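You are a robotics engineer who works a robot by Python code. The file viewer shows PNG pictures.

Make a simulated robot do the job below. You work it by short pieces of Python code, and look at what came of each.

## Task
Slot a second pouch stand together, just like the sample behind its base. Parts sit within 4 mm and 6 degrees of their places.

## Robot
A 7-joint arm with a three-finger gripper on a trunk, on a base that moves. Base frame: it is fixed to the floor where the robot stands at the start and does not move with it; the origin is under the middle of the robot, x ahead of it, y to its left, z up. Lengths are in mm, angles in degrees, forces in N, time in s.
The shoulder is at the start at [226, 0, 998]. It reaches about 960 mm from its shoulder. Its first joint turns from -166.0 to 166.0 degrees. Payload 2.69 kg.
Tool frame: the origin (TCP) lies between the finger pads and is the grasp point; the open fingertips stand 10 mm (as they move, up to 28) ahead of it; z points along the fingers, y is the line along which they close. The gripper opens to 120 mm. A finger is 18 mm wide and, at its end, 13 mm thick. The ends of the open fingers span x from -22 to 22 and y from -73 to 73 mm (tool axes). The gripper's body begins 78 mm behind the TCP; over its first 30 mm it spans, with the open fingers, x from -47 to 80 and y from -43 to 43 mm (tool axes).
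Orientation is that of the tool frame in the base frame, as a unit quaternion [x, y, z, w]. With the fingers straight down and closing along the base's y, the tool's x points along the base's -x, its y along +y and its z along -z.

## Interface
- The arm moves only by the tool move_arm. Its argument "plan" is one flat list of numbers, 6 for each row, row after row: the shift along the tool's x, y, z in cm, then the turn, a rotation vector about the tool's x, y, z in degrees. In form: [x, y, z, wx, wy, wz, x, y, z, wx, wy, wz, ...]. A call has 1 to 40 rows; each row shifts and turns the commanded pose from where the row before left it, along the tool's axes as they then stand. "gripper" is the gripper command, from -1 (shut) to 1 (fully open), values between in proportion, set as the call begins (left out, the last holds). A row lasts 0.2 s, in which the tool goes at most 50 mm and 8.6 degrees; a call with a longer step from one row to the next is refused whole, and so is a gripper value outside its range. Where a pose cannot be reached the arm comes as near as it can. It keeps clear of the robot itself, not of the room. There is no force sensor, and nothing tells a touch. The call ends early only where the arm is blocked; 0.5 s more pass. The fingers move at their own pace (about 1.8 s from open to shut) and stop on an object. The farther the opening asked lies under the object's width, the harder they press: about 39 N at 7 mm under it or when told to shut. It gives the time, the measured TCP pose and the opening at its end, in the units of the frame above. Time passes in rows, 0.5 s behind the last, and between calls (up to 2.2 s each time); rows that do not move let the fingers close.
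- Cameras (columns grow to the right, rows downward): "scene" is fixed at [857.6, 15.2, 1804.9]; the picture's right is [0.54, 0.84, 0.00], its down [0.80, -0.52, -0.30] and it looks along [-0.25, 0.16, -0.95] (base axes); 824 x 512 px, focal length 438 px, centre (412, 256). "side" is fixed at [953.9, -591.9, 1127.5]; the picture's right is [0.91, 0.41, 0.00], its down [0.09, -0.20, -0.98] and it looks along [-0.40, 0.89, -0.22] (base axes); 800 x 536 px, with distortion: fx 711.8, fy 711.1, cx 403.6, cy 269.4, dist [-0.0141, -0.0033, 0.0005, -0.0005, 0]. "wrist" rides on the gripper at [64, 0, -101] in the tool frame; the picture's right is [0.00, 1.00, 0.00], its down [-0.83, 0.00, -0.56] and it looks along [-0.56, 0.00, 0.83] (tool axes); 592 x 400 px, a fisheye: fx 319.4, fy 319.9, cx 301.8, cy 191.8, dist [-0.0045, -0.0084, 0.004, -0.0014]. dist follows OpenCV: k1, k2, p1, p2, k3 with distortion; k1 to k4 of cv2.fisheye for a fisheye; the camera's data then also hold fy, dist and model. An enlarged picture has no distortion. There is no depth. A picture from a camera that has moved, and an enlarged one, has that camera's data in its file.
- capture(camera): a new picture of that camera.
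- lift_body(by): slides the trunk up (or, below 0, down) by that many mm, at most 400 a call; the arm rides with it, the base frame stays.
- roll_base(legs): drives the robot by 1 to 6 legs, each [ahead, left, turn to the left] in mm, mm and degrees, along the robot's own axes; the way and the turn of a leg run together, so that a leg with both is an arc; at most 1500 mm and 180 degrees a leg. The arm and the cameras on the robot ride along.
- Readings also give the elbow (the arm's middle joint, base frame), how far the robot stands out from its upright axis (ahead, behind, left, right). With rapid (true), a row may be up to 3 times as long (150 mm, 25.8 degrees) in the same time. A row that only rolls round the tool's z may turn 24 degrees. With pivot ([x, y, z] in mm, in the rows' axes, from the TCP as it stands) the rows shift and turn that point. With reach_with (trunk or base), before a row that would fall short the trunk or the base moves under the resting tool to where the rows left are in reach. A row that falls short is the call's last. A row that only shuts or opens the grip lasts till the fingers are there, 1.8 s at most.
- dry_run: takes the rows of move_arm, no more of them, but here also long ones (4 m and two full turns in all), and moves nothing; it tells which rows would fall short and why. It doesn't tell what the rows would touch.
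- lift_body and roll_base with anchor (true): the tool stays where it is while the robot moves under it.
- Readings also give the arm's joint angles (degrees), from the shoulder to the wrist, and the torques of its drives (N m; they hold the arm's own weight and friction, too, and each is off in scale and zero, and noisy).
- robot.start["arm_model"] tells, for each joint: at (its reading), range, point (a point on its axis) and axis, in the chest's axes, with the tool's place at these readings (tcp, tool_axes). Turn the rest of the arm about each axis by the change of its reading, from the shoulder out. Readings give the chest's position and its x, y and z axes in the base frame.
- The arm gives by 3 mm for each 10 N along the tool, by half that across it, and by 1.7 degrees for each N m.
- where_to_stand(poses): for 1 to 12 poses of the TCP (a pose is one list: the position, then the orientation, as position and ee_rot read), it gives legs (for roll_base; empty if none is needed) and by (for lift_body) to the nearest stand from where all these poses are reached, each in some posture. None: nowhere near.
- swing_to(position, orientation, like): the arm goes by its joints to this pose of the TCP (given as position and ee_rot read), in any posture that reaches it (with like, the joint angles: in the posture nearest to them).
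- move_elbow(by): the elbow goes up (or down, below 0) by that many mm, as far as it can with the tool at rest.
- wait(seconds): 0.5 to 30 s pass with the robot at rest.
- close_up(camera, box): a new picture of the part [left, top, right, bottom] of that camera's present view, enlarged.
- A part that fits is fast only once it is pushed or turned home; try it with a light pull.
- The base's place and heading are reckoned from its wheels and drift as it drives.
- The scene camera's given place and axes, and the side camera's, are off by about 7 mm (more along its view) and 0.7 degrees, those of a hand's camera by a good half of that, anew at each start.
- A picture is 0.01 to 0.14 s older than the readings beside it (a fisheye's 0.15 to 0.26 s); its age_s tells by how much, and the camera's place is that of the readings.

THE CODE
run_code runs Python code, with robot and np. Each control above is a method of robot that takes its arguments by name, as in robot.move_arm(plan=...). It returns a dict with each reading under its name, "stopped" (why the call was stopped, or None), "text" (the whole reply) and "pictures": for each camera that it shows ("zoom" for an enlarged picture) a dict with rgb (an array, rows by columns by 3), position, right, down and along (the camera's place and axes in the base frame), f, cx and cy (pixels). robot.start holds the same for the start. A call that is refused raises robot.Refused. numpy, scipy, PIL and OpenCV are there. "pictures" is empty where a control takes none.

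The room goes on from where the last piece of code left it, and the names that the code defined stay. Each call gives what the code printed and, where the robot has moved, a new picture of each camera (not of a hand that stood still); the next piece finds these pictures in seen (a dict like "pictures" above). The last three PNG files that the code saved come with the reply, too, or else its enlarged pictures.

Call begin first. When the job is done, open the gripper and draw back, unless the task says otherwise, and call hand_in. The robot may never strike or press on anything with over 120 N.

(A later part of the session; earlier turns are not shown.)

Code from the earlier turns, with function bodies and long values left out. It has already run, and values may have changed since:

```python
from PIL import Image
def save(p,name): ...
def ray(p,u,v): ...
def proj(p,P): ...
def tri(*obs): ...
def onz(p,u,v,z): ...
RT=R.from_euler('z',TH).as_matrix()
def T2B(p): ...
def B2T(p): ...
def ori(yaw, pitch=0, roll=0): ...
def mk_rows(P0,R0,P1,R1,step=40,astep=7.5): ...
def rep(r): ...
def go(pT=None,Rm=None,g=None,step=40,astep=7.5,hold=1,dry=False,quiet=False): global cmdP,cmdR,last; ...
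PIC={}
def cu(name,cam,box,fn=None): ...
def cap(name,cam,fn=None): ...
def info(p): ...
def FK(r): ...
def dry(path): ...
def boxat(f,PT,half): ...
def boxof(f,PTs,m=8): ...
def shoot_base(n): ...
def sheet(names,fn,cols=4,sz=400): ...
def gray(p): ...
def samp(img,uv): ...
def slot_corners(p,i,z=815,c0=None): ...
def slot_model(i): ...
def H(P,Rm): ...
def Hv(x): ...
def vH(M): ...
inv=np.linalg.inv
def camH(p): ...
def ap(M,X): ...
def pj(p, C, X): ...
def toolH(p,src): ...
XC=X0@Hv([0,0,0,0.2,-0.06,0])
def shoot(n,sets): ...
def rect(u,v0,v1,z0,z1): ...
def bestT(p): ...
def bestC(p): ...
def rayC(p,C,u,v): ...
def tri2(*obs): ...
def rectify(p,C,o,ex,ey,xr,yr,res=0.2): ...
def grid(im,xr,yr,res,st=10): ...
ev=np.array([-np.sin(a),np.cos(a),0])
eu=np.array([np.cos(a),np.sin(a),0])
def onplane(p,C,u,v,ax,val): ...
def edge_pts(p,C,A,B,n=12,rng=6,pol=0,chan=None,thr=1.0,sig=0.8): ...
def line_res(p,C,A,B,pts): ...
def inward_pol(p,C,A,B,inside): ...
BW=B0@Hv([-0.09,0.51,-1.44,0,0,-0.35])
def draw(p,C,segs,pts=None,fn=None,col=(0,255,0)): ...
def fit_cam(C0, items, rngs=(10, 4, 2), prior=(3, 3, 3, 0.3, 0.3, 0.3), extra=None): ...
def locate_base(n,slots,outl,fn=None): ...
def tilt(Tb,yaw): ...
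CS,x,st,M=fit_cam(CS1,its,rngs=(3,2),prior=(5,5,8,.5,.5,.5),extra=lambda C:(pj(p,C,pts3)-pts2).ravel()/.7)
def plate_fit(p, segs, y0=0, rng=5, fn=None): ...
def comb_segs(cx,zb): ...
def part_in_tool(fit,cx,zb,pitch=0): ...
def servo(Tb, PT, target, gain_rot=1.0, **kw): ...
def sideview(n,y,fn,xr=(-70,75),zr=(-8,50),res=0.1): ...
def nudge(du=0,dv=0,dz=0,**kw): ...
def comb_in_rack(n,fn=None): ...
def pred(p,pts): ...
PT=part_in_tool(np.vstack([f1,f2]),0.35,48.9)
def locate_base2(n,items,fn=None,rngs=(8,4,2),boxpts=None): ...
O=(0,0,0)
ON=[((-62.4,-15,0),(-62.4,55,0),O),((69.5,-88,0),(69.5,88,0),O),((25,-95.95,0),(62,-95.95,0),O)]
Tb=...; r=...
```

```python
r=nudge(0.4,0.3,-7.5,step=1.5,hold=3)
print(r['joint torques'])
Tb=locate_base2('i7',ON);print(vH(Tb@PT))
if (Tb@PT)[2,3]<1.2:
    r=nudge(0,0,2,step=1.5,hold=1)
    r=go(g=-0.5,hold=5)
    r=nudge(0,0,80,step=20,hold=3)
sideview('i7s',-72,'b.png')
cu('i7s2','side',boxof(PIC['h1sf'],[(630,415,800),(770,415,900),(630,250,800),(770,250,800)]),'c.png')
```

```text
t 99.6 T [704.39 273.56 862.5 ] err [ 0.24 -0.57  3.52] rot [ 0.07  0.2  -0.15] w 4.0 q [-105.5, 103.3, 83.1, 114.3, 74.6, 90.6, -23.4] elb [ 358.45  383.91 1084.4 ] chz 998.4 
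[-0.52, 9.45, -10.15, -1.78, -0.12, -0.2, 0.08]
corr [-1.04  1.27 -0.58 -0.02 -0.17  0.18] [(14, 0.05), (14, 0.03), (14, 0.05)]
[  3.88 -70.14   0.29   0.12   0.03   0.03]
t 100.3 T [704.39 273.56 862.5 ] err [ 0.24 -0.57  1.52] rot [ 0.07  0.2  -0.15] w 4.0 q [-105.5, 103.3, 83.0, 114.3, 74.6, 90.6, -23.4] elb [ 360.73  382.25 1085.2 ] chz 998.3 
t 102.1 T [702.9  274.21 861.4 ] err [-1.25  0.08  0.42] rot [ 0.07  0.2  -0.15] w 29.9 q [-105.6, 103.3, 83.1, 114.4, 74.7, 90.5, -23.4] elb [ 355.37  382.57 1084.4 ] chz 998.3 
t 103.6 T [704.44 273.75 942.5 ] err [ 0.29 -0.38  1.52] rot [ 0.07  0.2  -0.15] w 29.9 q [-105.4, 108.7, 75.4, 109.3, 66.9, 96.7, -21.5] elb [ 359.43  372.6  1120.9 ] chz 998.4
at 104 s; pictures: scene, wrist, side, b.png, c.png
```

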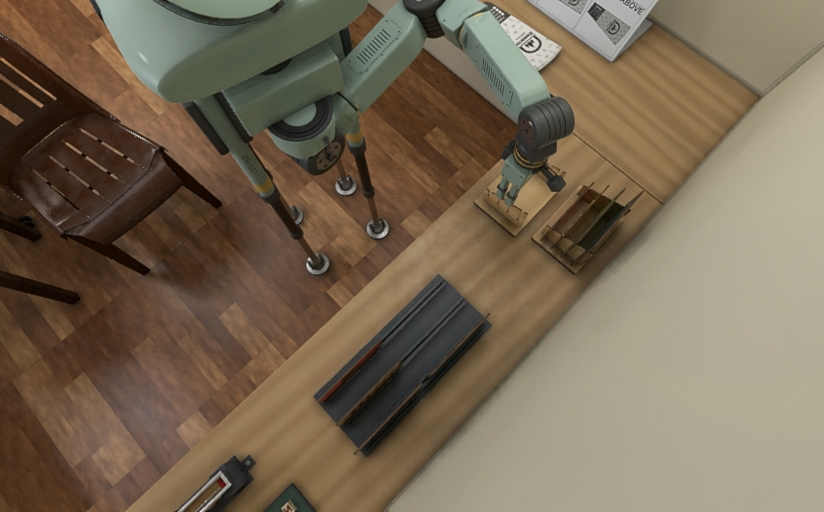

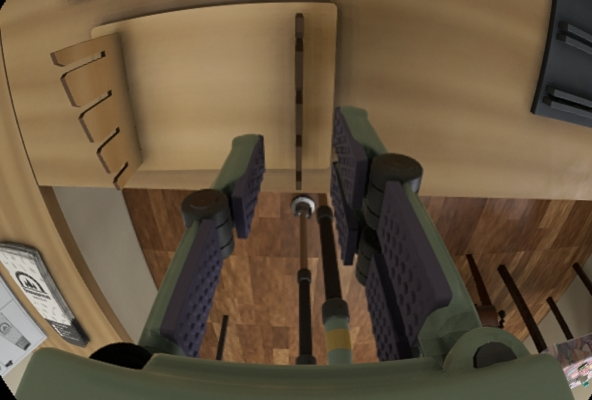

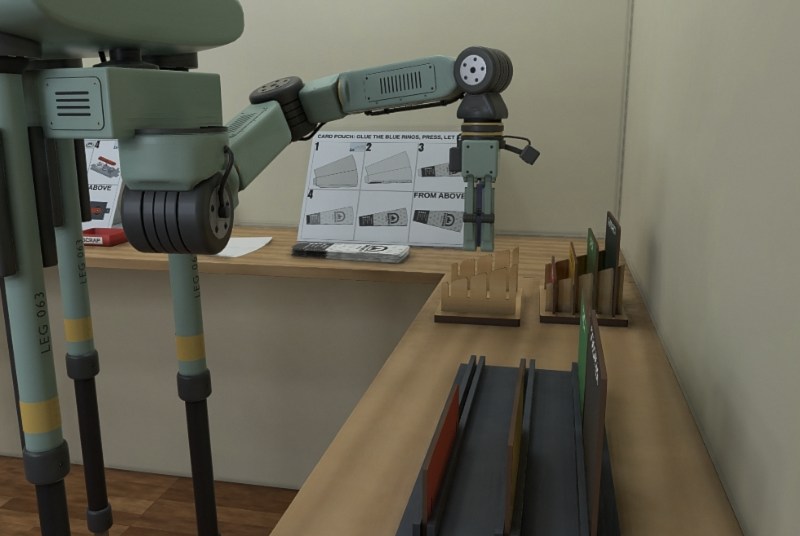

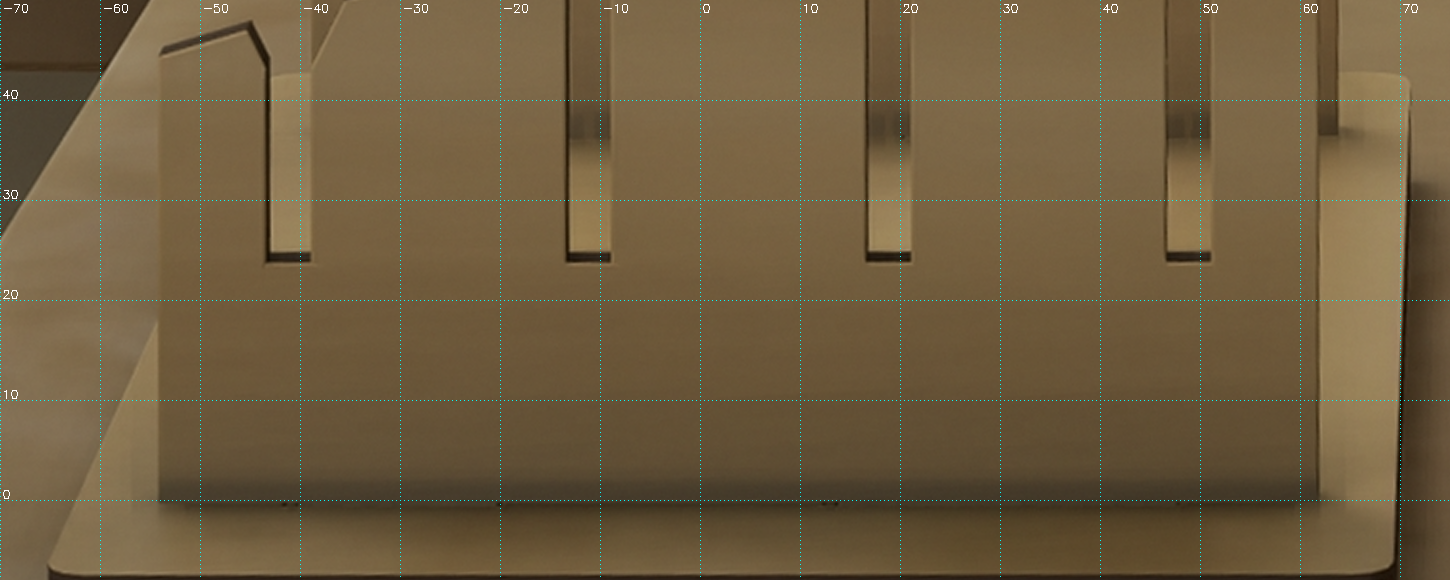

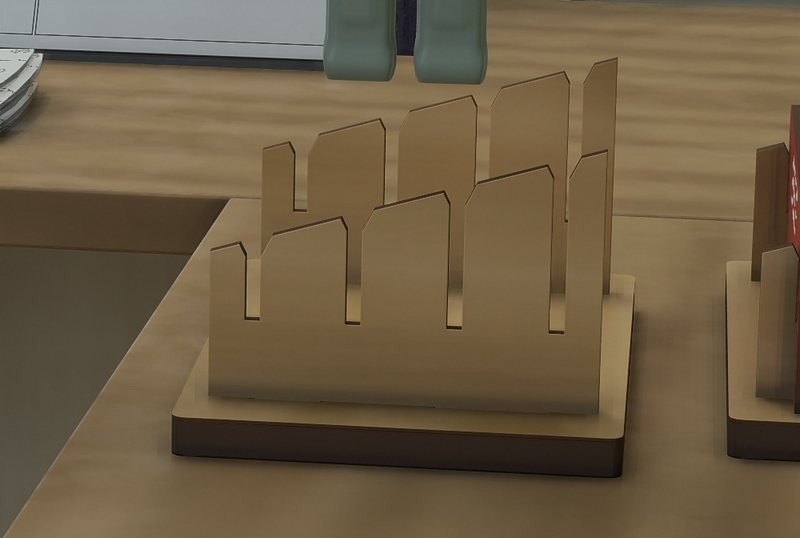

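```python
def rowu(row,v): return 722.9+61.9*row+(v+39.7)*0.0192
ims=[]
for n,row,vc,zt in [('r5be',0,-237.5,880),('r5ch',1,-239,905),('r4sh',2,-240,960),('r3sp',2,-42,930)]:
    p=PIC[n];im=rectify(p,bestC(p),[rowu(row,vc)-2,vc,0],-ev,[0,0,1],(-100,100),(815,zt),0.2)
    ims.append(grid(im,(-100,100),(815,zt),0.2))
Image.fromarray(np.vstack(ims[:2])).save('a.png');Image.fromarray(np.vstack(ims[2:])).save('b.png')
```

```text
at 104 s; pictures: a.png, b.png
```

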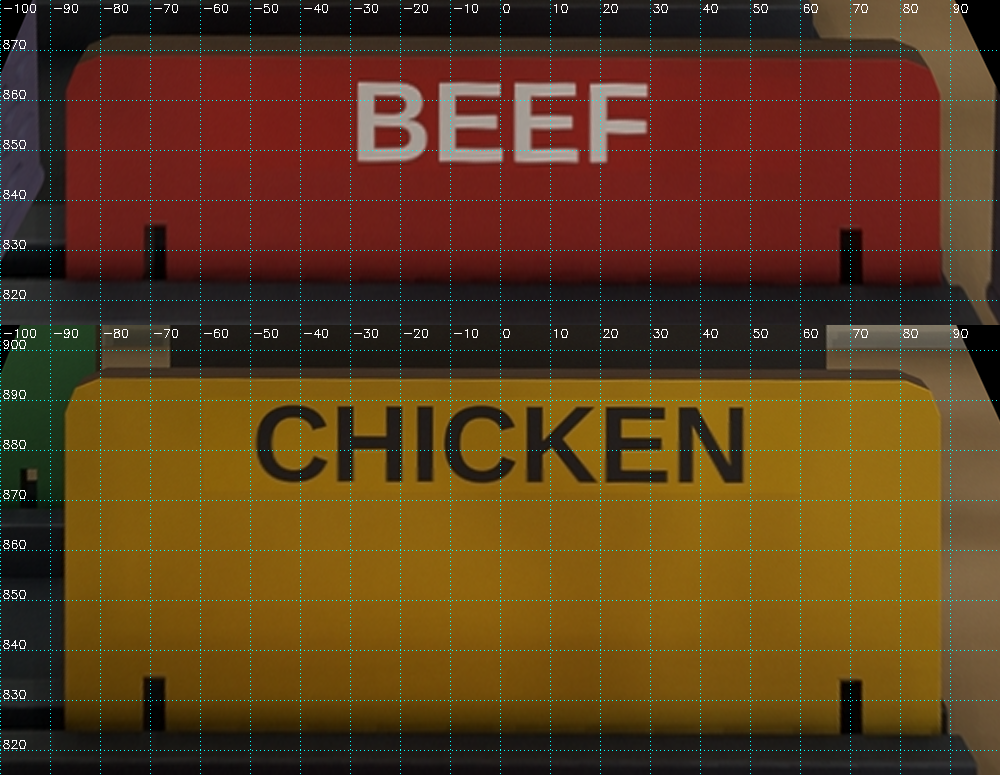

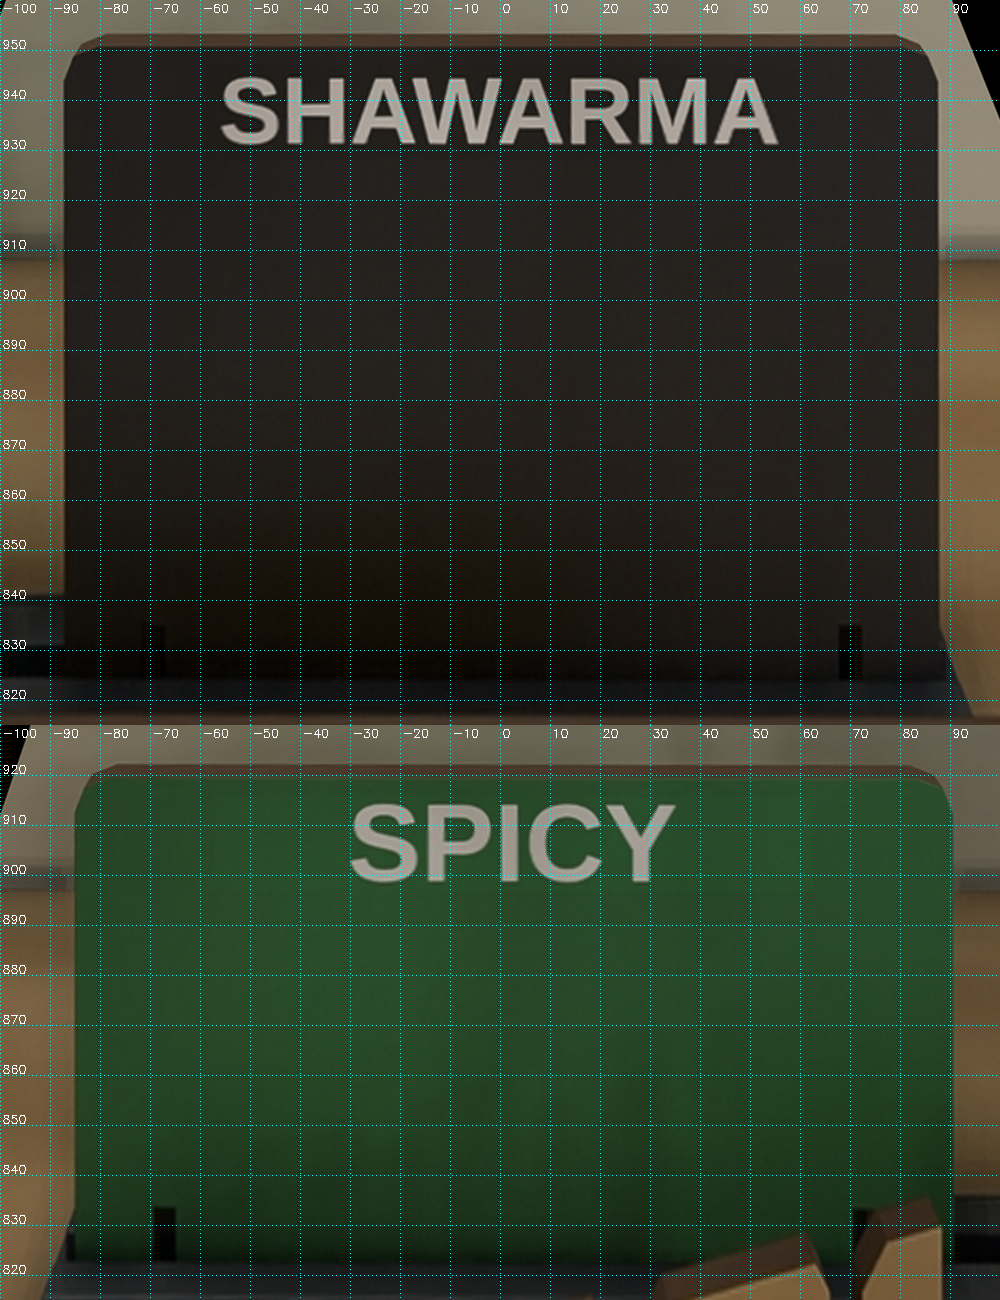

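```python
r=go([700,150,975],ori(300))
r=go([rowu(0,-238),-238,960],ori(268.9))
r=go([rowu(0,-238),-238,915],hold=4,step=25)
def div_overlay(n,row,vc,top,fn):
    p=cu(n,'wrist',[140,0,460,360]);C=bestC(p);print('tool',vH(bestT(p))[:3])
    c=np.array([rowu(row,vc),vc,0]);segs=[]
    for s_ in(-2,2):
        segs+=[(c+s_*eu-60*ev+[0,0,top],c+s_*eu-40*ev+[0,0,top]),(c+s_*eu+60*ev+[0,0,top],c+s_*eu+81*ev+[0,0,top])]
    segs+=[(c-6*eu+81*ev+[0,0,top],c+6*eu+81*ev+[0,0,top])]
    draw(p,C,segs,fn=fn);return p
p=div_overlay('be1',0,-238,868.6,'a.png')
```

```text
t 105.8 T [698.79 149.74 977.1 ] err [-1.21 -0.26  2.1 ] rot [0.   0.   0.18] w 29.9 q [-93.8, 106.3, 64.9, 117.3, 63.5, 103.6, 16.9] elb [ 422.39  362.58 1114.  ] chz 998.3 
t 108.4 T [ 718.49 -237.51  961.8 ] err [-0.61  0.49  1.8 ] rot [ 0.02 -0.16 -0.28] w 29.9 q [-33.6, 113.1, 78.2, 102.6, 64.8, 95.7, 5.2] elb [ 659.48  115.92 1145.7 ] chz 999.2 
t 109.6 T [ 719.18 -238.49  917.3 ] err [ 0.09 -0.49  2.3 ] rot [ 0.09 -0.07 -0.28] w 29.9 q [-33.7, 110.2, 81.9, 105.8, 68.5, 91.9, 4.0] elb [ 667.54  119.29 1126.4 ] chz 999.1 
tool [ 719.19 -238.17  916.68]
at 110 s; pictures: scene, wrist, side, a.png
```

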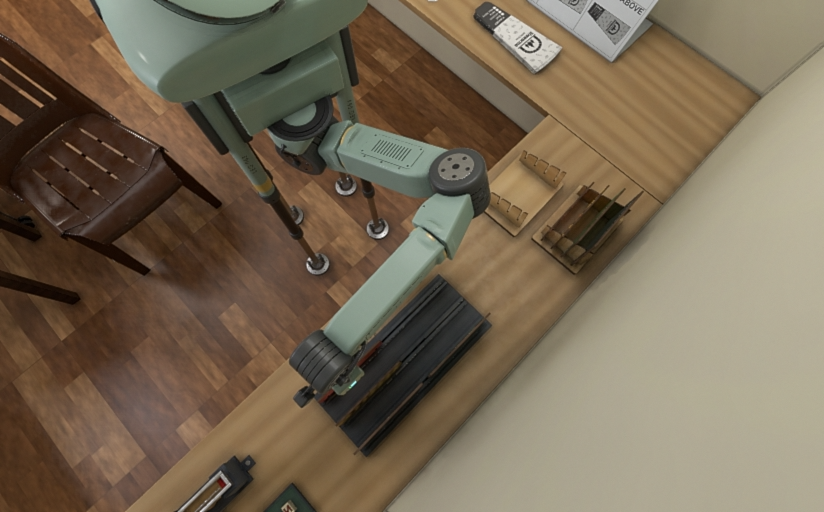

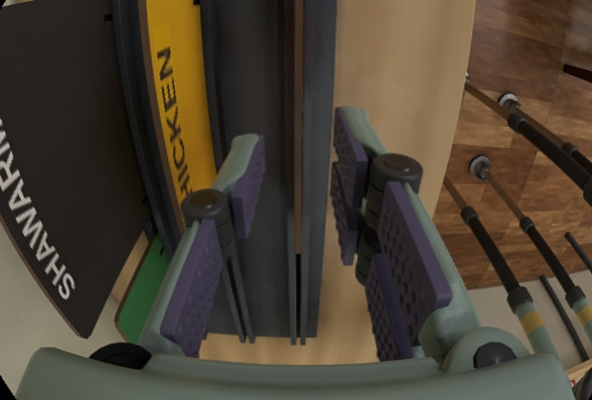

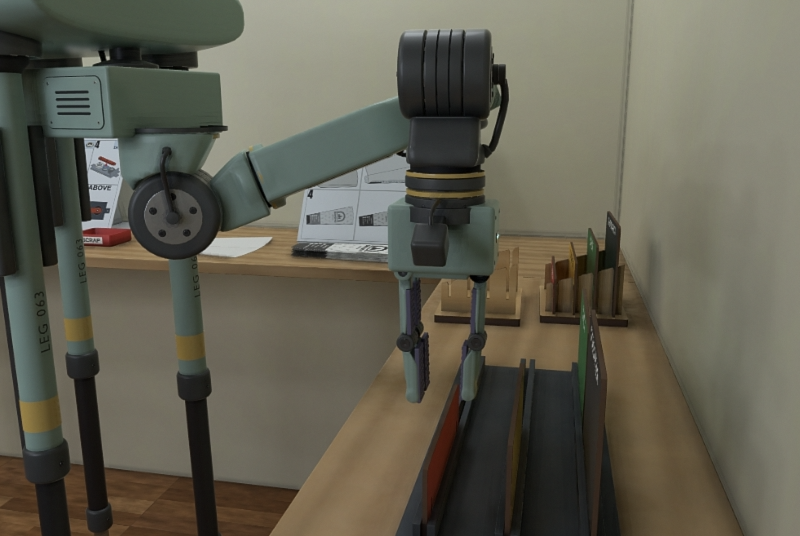

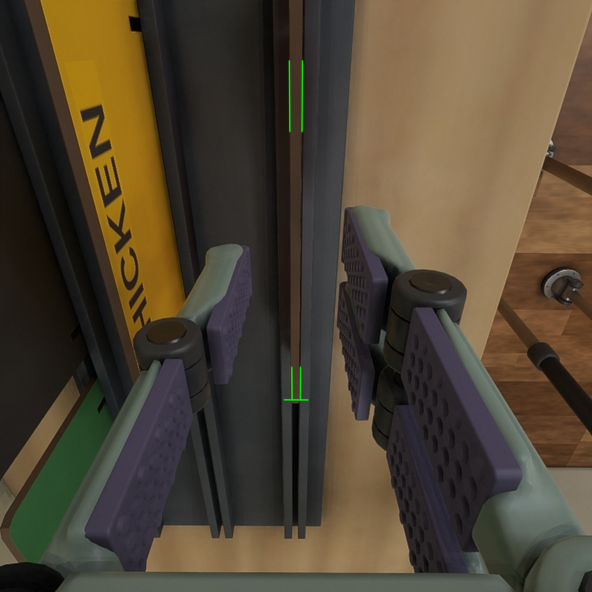

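```python
r=go([rowu(0,-238),-238,865],hold=4,step=25)
p=div_overlay('be2',0,-238,868.6,'a.png')
r=go(g=-1,hold=6)
cu('be3','wrist',[140,0,460,360])
r=nudge(0,0,25,step=8,hold=1)
r=go([rowu(0,-238),-238,960],step=25,hold=3)
cu('be4','wrist',[140,0,460,360],'b.png')
sc=cap('scf','scene')
cu('be4sc','scene',boxof(sc,[(719,-340,890),(719,-140,890),(719,-340,980),(719,-140,980)]),'c.png')
```

```text
t 110.9 T [ 720.05 -236.54  866.7 ] err [0.95 1.46 1.7 ] rot [ 0.09 -0.07 -0.28] w 29.9 q [-33.9, 106.9, 86.4, 109.0, 72.9, 87.8, 2.6] elb [ 678.13  121.57 1103.3 ] chz 999.1 
tool [ 718.81 -236.9   866.39]
t 113.3 T [ 720.56 -236.55  866.5 ] err [1.46 1.45 1.5 ] rot [ 0.18 -0.14 -0.12] w 4.0 q [-33.9, 107.0, 86.4, 109.0, 73.0, 87.8, 2.7] elb [ 673.81  121.54 1108.  ] chz 999.1 
t 114.4 T [ 719.53 -236.11  891.4 ] err [0.44 1.89 1.4 ] rot [ 0.16  0.02 -0.12] w 4.0 q [-33.9, 108.5, 84.1, 107.7, 70.6, 89.8, 3.6] elb [ 667.93  119.61 1115.5 ] chz 999.2 
t 115.7 T [ 719.37 -238.13  961.7 ] err [ 0.28 -0.13  1.7 ] rot [ 0.16  0.02 -0.12] w 4.0 q [-33.5, 113.2, 78.2, 102.6, 64.8, 95.6, 5.4] elb [ 660.79  119.83 1148.3 ] chz 999.1
at 116 s; pictures: scene, wrist, side, a.png, b.png, c.png
```

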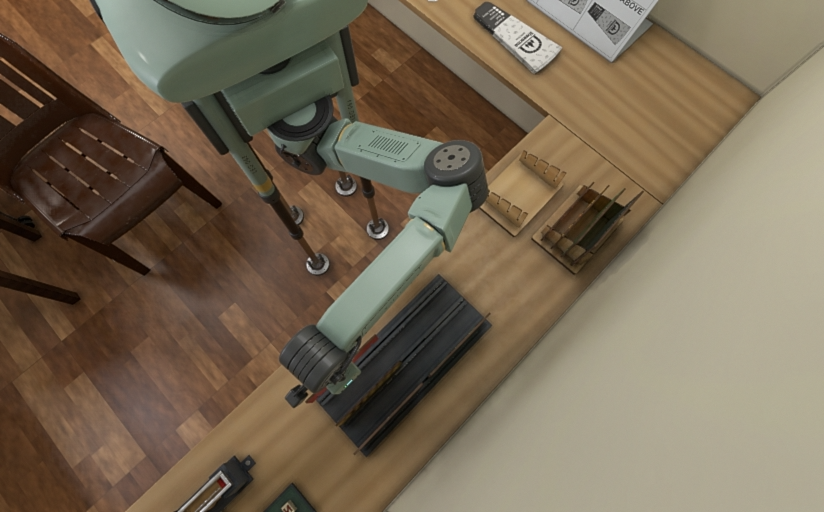

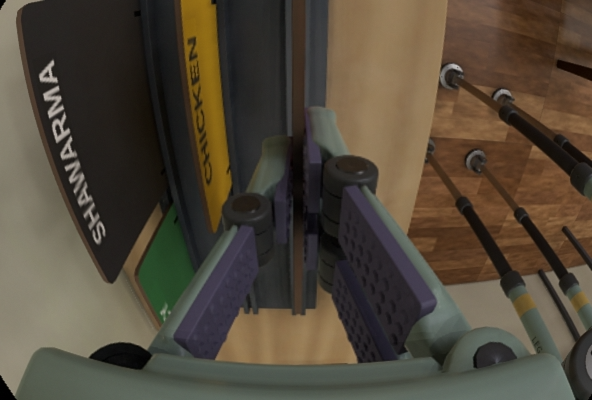

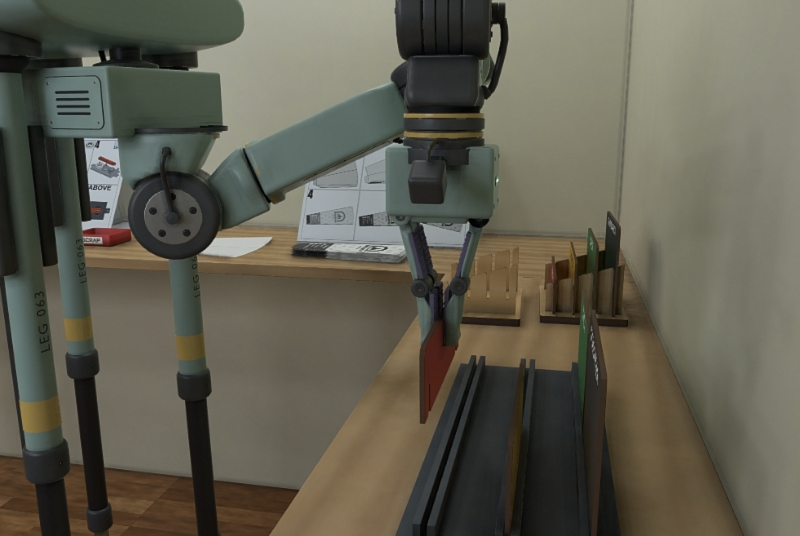

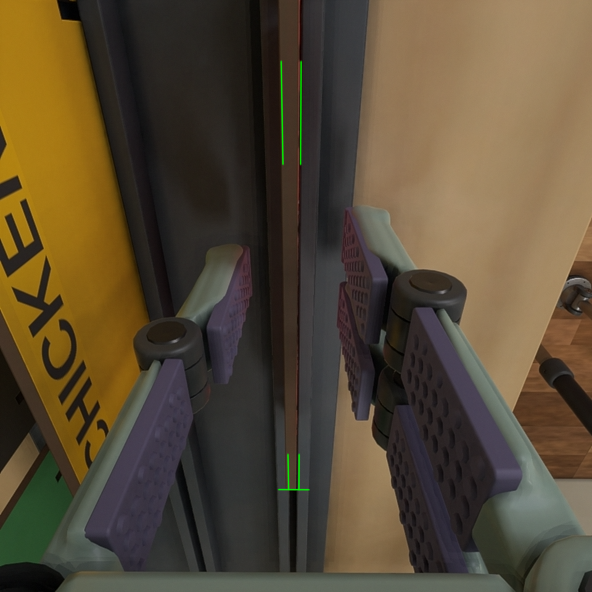

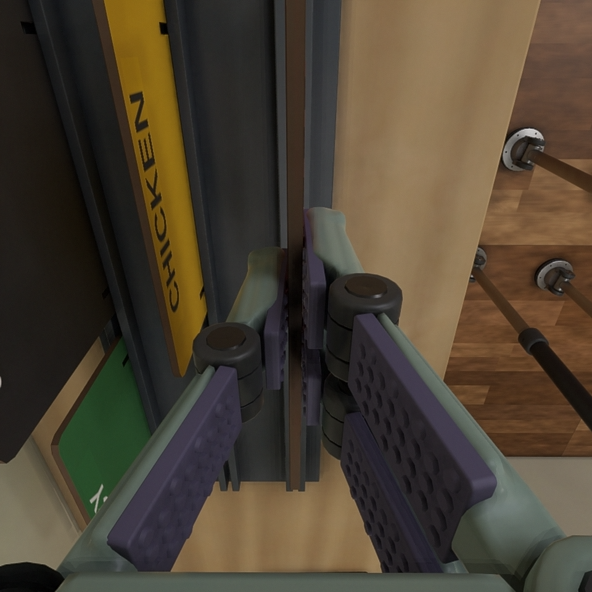

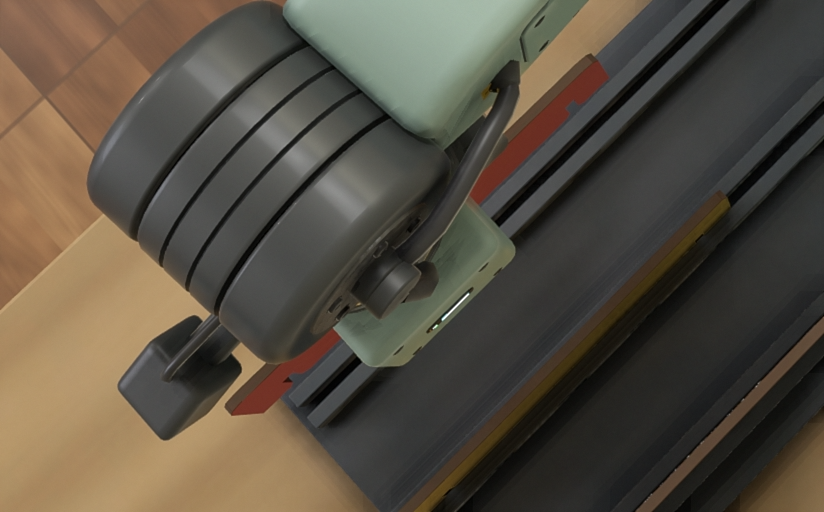

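```python
r=go([700,100,985],ori(270))
r=go([695,300,985],ori(330))
r=go([695,345,975],ori(360.2),hold=4)
OM=[((-62.4,-55,0),(-62.4,-32,0),O),((-62.4,32,0),(-62.4,55,0),O),((69.5,-60,0),(69.5,-12,0),O),((69.5,12,0),(69.5,60,0),O),((-55,-95.95,0),(-25,-95.95,0),O),((-55,95.95,0),(-25,95.95,0),O)]
Tb=locate_base2('bem',OM,'a.png');print(Tb[:3,3],tilt(Tb,0))
def faceview(n,Tb,h,fn):
    c=ap(BW@Tb,[(-100,0,-20),(100,0,-20),(-100,0,h+5),(100,0,h+5)])
    p=cu(n,'side',boxof(PIC['h1sf'],c,m=2))
    Ct=inv(Tb)@CS
    im=rectify(p,Ct,[0,2.3,0],[1,0,0],[0,0,-1],(-100,100),(-h-8,15),0.125)
    Image.fromarray(grid(im,(-100,100),(-h-8,15),0.125)).save(fn)
    return p,Ct
p,Ct=faceview('bems',Tb,58,'b.png')
```

```text
t 118.3 T [700.08 100.18 983.5 ] err [ 0.08  0.18 -1.5 ] rot [-0.16 -0.02  0.09] w 4.0 q [-87.5, 106.6, 63.2, 118.7, 61.8, 104.1, 38.5] elb [ 462.34  352.94 1116.6 ] chz 997.1 
t 120.6 T [695.18 301.24 985.3 ] err [0.18 1.24 0.3 ] rot [-0.1   0.13 -0.2 ] w 4.0 q [-105.9, 108.0, 69.9, 104.0, 66.8, 104.0, 12.8] elb [ 355.26  372.33 1120.2 ] chz 997.1 
t 122.5 T [694.51 345.01 975.7 ] err [-0.49  0.01  0.7 ] rot [-0.13  0.1   0.1 ] w 4.0 q [-108.5, 110.8, 75.2, 99.4, 66.5, 100.1, -8.8] elb [ 339.1   367.23 1133.8 ] chz 996.6 
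corr [-1.18  0.   -0.48  0.02 -0.15  0.17] [(10, 0.06), (13, 0.04), (14, 0.03), (14, 0.04), (14, 0.03), (14, 0.03)]
[ -4.28   1.51 162.26] [-0.14 -0.13 -0.3 ]
at 123 s; pictures: scene, wrist, side, a.png, b.png
```

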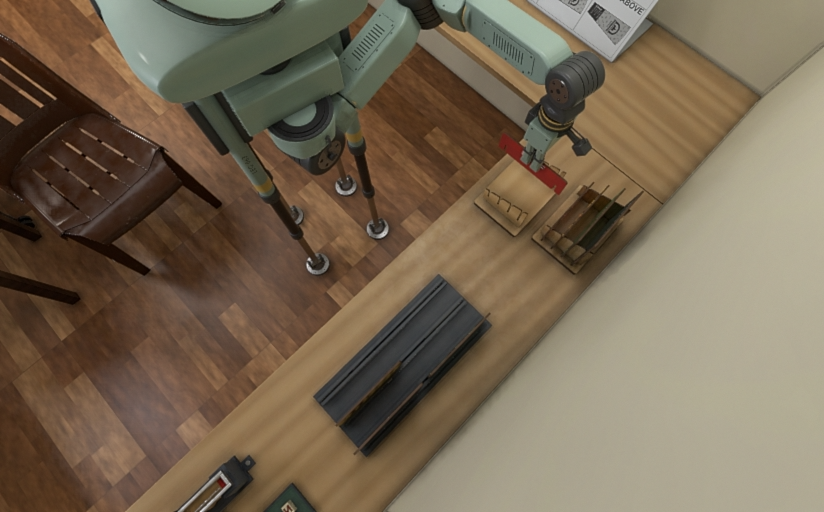

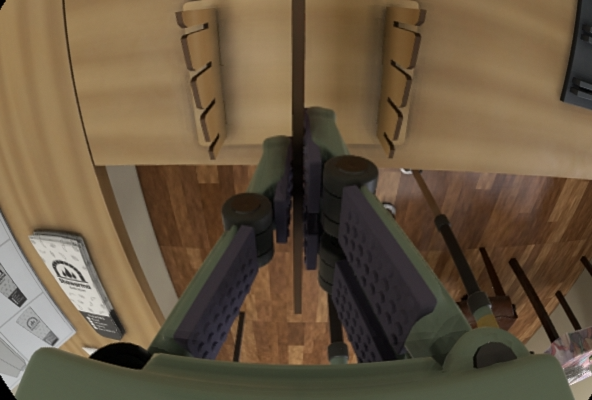

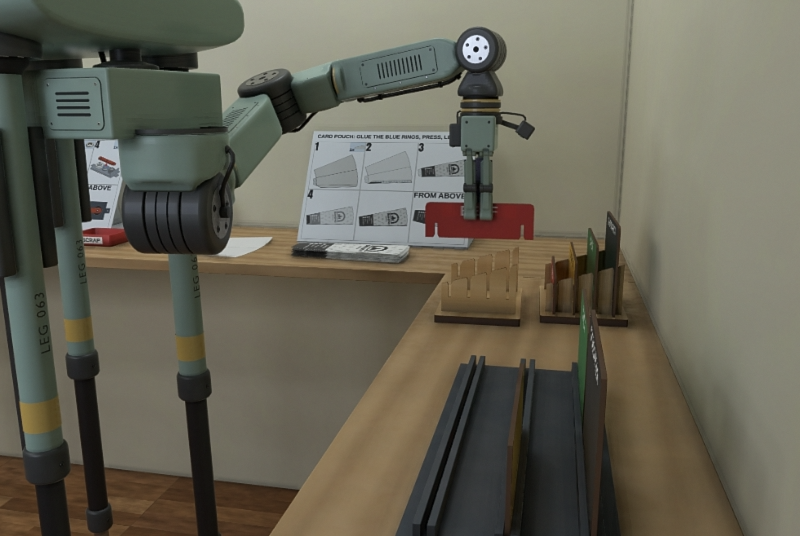

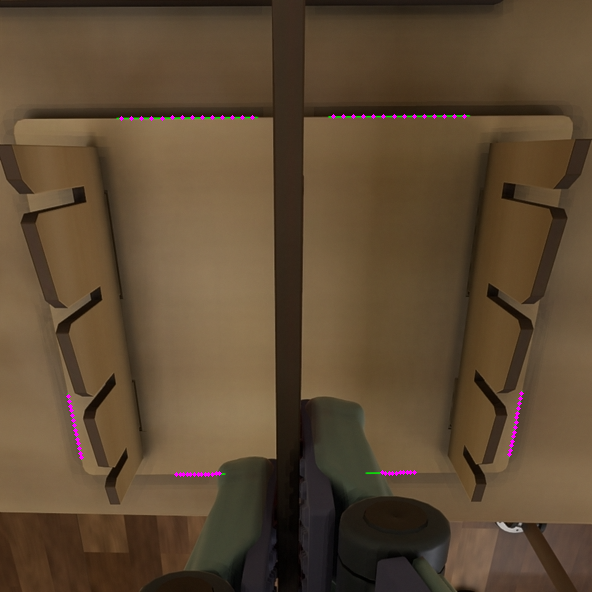

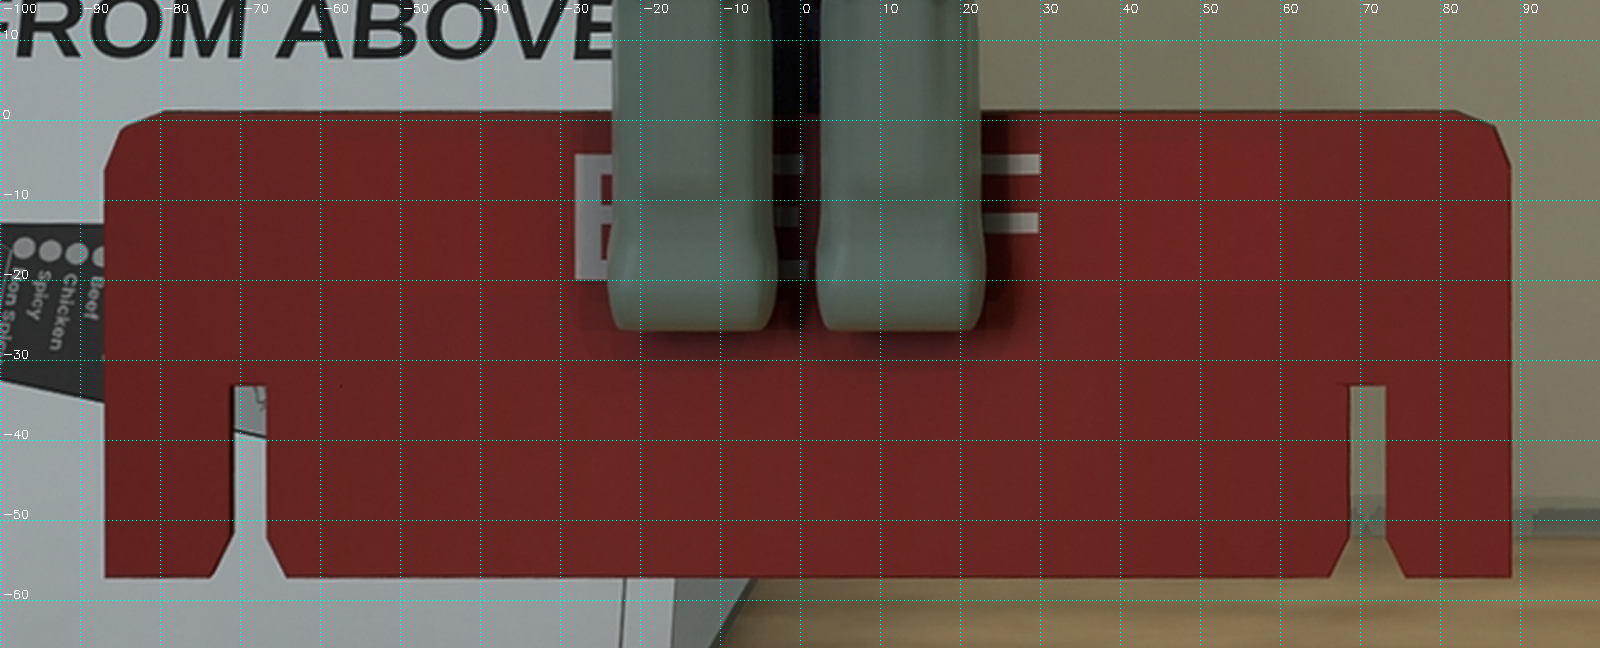

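```python
print('BW old',vH(BW))
est=np.array([vH(bestC(PIC[n+'w'])@inv(PIC[n+'w']['Cb'])) for n in ['i6','i7','bem']]);print(est)
BW0=BW.copy();e=est.mean(0);BW=Hv([e[0],e[1],813.56,0,0,e[5]]);print(vH(BW))
def div_inhand(n,cx,zb,h,roll=-0.45):
    pa=cu(n+'n','wrist',[250,0,350,100]);pb=cu(n+'b','wrist',[260,250,340,330])
    zt=zb-h
    fit=np.vstack([plate_fit(pa,[((62,zt),(48,zt)),((48,zt),(36,zt))],y0=0.8,rng=12,fn='a.png'),plate_fit(pb,[((-55,zt),(-66,zt)),((-66,zt),(-78,zt))],y0=-0.2,rng=10)])
    print(fit)
    ok=~np.isnan(fit[:,4]);c=np.polyfit(fit[ok,0],fit[ok,4],1)
    fk=np.array([[x,z,0,0,np.polyval(c,x)+np.radians(roll)*(z-zt),0] for x in(-70,70) for z in(zt,zb)])
    return part_in_tool(fk,cx,zb)
PT=div_inhand('bei',1.1,57.3,58)
def slot_pose(k,h,du=0,dv=0): return Hv([3.7-45+30*k+du,dv,h,0,0,-90])
def goto_part(target,**kw):
    Td=BW@target@inv(PT)
    return go(Td[:3,3],RT@Td[:3,:3],**kw)
r=goto_part(slot_pose(0,105))
r=goto_part(slot_pose(0,58),step=20,hold=4)
f=cap('be5f','wrist');cu('be5','wrist',[100,0,500,330],'b.png')
cu('be5s','side',boxof(PIC['h1sf'],[(630,415,800),(770,415,930),(630,250,800),(770,250,800)]),'c.png')
```

```text
BW old [699.41 345.31 813.56   0.     0.     0.2 ]
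[[699.58 343.37 813.51   0.06  -0.01   0.39]
 [699.91 343.86 812.3   -0.05  -0.02   0.44]
 [699.04 343.76 813.19  -0.03   0.02   0.42]]
[699.51 343.67 813.56   0.     0.     0.42]
[[ 55.    -0.7   -1.25   2.85   0.8    4.1 ]
 [ 42.    -0.7   -1.35   2.74   0.69   4.09]
 [-60.5   -0.7   -2.18   1.83  -0.17   4.02]
 [-72.    -0.7   -2.28   1.73  -0.27   4.  ]]
plane 0.3293706733326562 [ 0.48 -0.45]
t 125.3 T [658.66 344.87 977.4 ] err [0.13 0.41 1.54] rot [ 0.15 -0.2  -0.07] w 4.0 q [-113.0, 106.9, 70.3, 104.7, 68.1, 104.0, 79.0] elb [ 314.22  372.36 1114.3 ] chz 998.6 
t 126.8 T [659.39 343.58 928.9 ] err [ 0.85 -0.89  0.04] rot [ 0.13 -0.03 -0.16] w 4.0 q [-113.7, 103.2, 74.3, 108.6, 72.2, 100.5, 77.7] elb [ 306.54  379.57 1089.5 ] chz 998.6
at 127 s; pictures: scene, wrist, side, a.png, b.png, c.png
```

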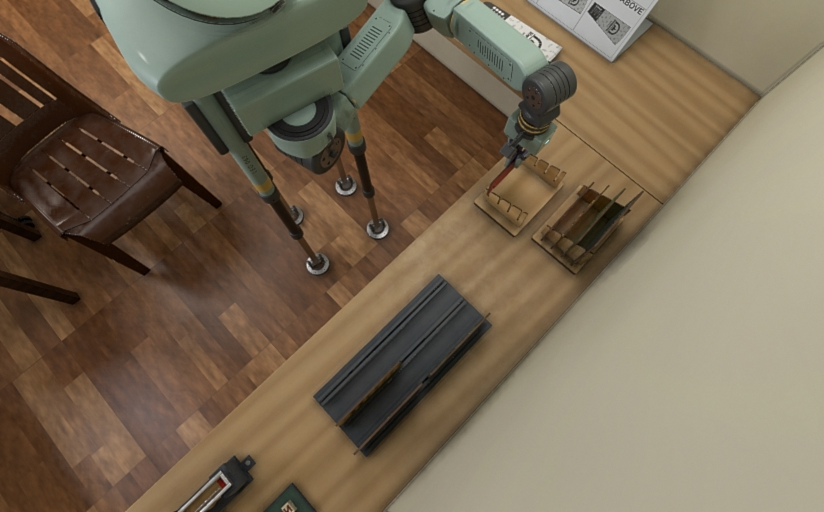

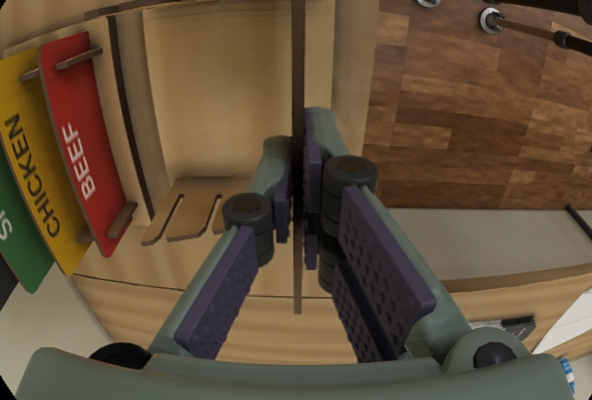

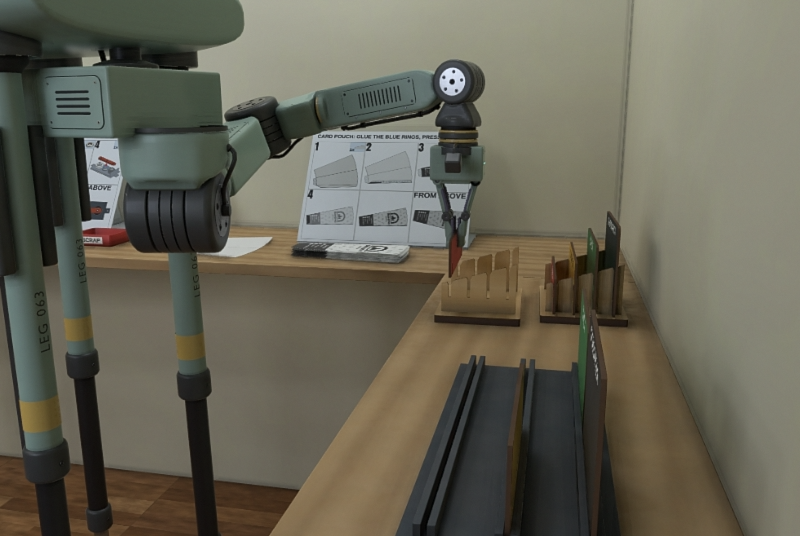

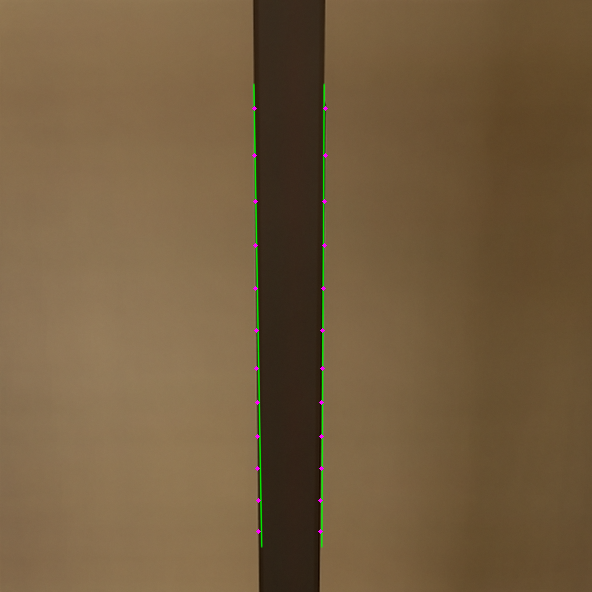

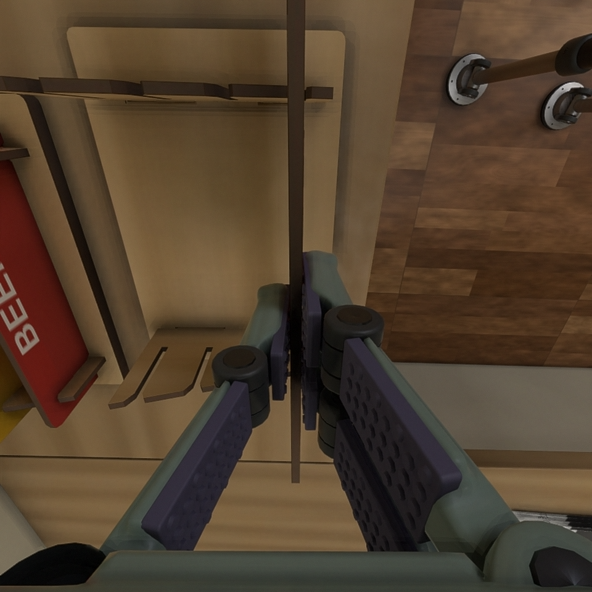

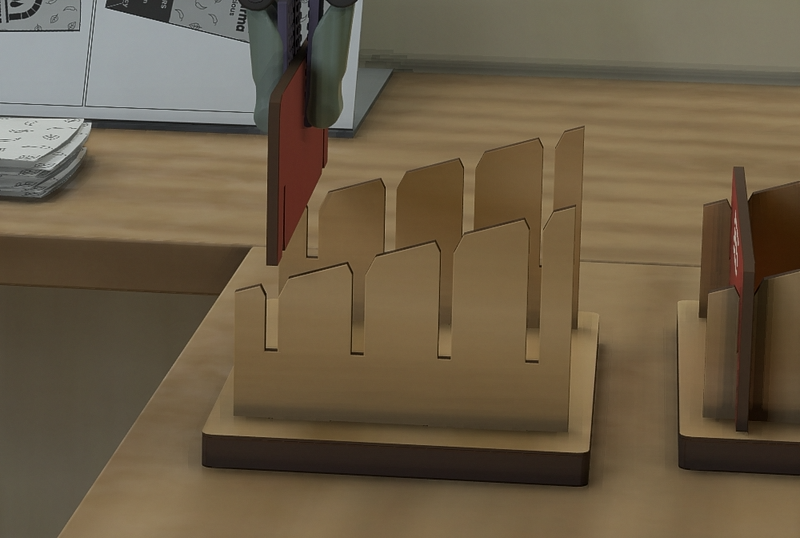

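```python
def locate_d(n,items,fn=None):
    f=cap(n+'f','wrist')
    p=cu(n+'w','wrist',[110,0,490,170])
    C,x,st,M=fit_cam(inv(BW)@bestC(p),[(p,A,B,ins) for A,B,ins in items],rngs=(7,4,2),prior=(2,2,2,.12,.12,.15))
    print('corr',x,st)
    if fn: draw(p,C,[i[:2] for i in items],np.vstack([m[3] for m in M]),fn)
    p['Cb']=C
    return C@inv(XC)
def dshow(Tb,k):
    e=vH(inv(Hv([3.7-45+30*k,0,0,0,0,0]))@Tb@PT@Hv([0,0,0,0,0,90]));print('divider du,dv,h,rot',e);return e
OD=[((-62.4,-90,0),(-62.4,-78,0),O),((-62.4,-58,0),(-62.4,-5,0),O),((69.5,-58,0),(69.5,55,0),O),((-25,-95.95,0),(62,-95.95,0),O)]
Tb=locate_d('be6',OD,'a.png');dshow(Tb,0)
def sideview2(n,fn,z1=130,y=-72):
    p=cu(n,'side',boxof(PIC['h1sf'],[(632,272,805),(772,272,813+z1)],m=1),fn)
r=servo(Tb,PT,slot_pose(0,50),step=10,hold=4)
Tb=locate_d('be7',OD,'a.png');dshow(Tb,0)
sideview2('be7s','b.png')
```

```text
corr [-0.72  0.05  0.39 -0.03 -0.03 -0.01] [(14, 0.04), (14, 0.04), (14, 0.02), (14, 0.03)]
divider du,dv,h,rot [ 1.59  0.61 57.98  0.07 -0.16  0.16]
move [-1.42 -0.55 -7.98] [-0.07  0.16 -0.16]
t 127.9 T [657.15 344.09 922.9 ] err [0.03 0.17 2.03] rot [-0.07  0.18 -0.23] w 4.0 q [-113.8, 102.7, 75.0, 109.0, 72.5, 100.3, 77.7] elb [ 305.62  380.91 1084.5 ] chz 998.6 
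corr [-0.93 -0.36  0.1  -0.02 -0.01 -0.07] [(14, 0.02), (14, 0.03), (14, 0.02), (14, 0.04)]
divider du,dv,h,rot [-0.34 -0.39 50.81 -0.22  0.22  0.15]
at 128 s; pictures: scene, wrist, side, a.png, b.png
```

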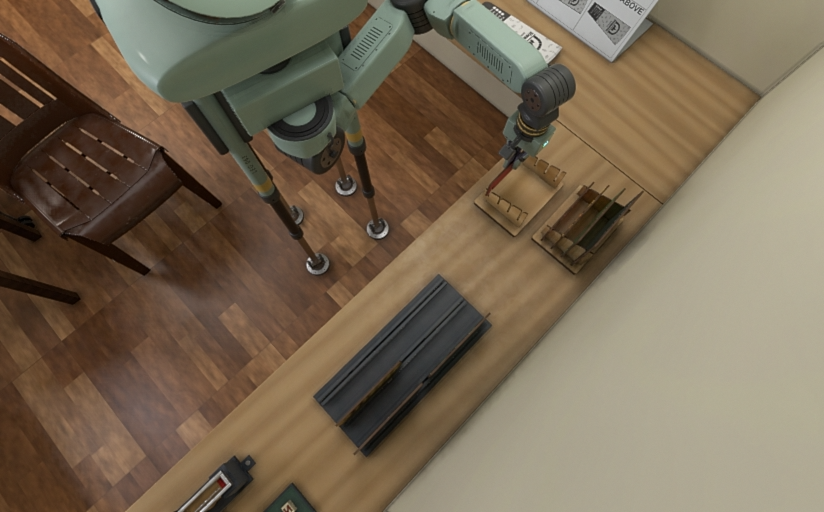

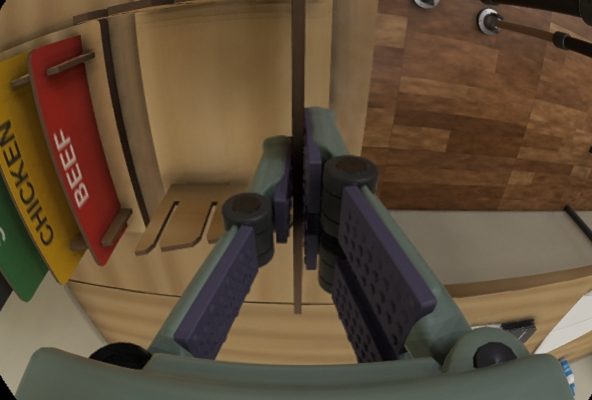

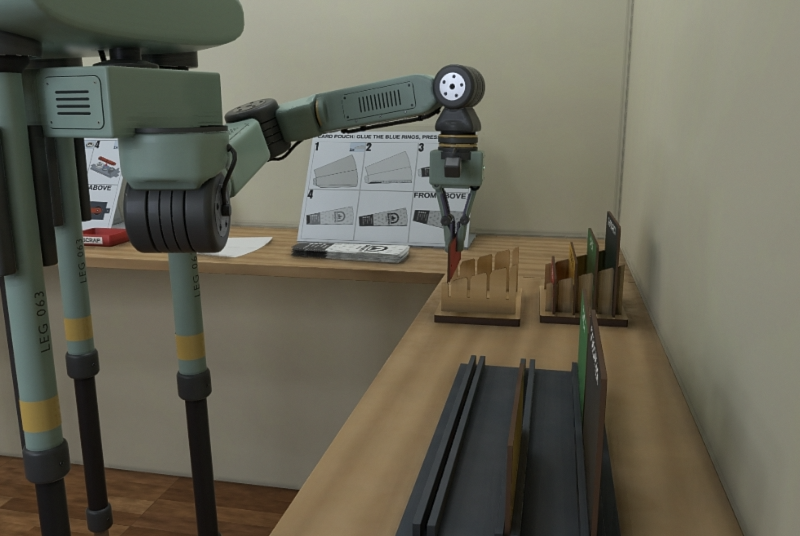

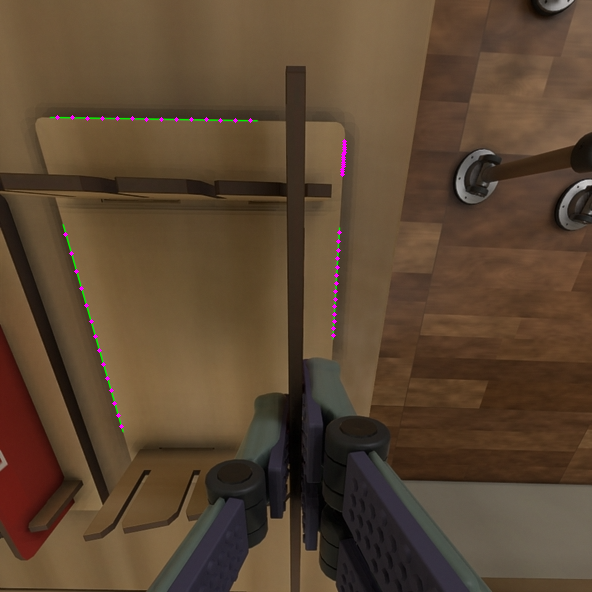

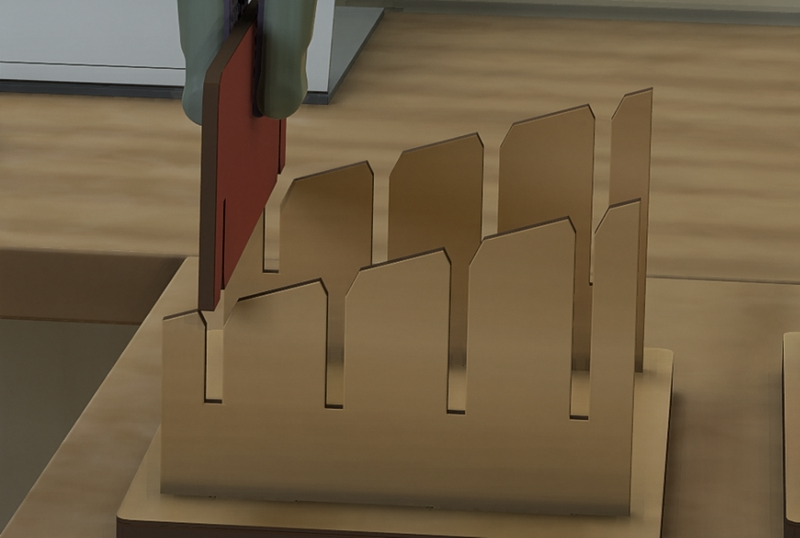

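```python
r=servo(Tb,PT,slot_pose(0,28),gain_rot=0.4,step=6,hold=3)
Tb=locate_d('be8',OD);e=dshow(Tb,0)
if abs(e[0])<1.3 and abs(e[1])<1.3 and e[2]<29.5:
    r=servo(Tb,PT,slot_pose(0,19),gain_rot=0.3,step=2.5,hold=3);print(r['joint torques'])
    Tb=locate_d('be9',OD,'a.png');e=dshow(Tb,0)
sideview2('be9s','b.png')
```

```text
move [  0.13   0.17 -22.8 ] [ 0.09 -0.09 -0.06]
t 129.4 T [656.76 343.77 899.4 ] err [-0.48 -0.32  1.33] rot [-0.16  0.27 -0.29] w 4.0 q [-114.1, 101.1, 77.0, 110.6, 74.5, 98.6, 77.2] elb [ 305.74  380.99 1073.2 ] chz 998.6 
corr [-0.41  0.14 -0.75 -0.04 -0.01 -0.08] [(14, 0.03), (14, 0.05), (14, 0.02), (14, 0.04)]
divider du,dv,h,rot [-0.92 -0.88 28.97 -0.21  0.18  0.17]
move [ 0.73  0.66 -9.96] [ 0.06 -0.05 -0.05]
t 131.1 T [657.66 345.41 889.2 ] err [-0.32  0.66  1.09] rot [-0.1   0.1  -0.02] w 4.0 q [-114.2, 100.3, 78.0, 111.3, 75.8, 97.7, 77.4] elb [ 302.9   385.13 1067.4 ] chz 998.6 
[-0.35, 10.97, -13.02, -2.17, -0.14, 0.0, 0.07]
corr [-0.21 -0.77 -0.24 -0.05  0.01 -0.26] [(14, 0.03), (14, 0.03), (14, 0.02), (14, 0.02)]
divider du,dv,h,rot [-0.14 -0.29 17.73  0.02 -0.06 -0.04]
at 131 s; pictures: scene, wrist, side, a.png, b.png
```

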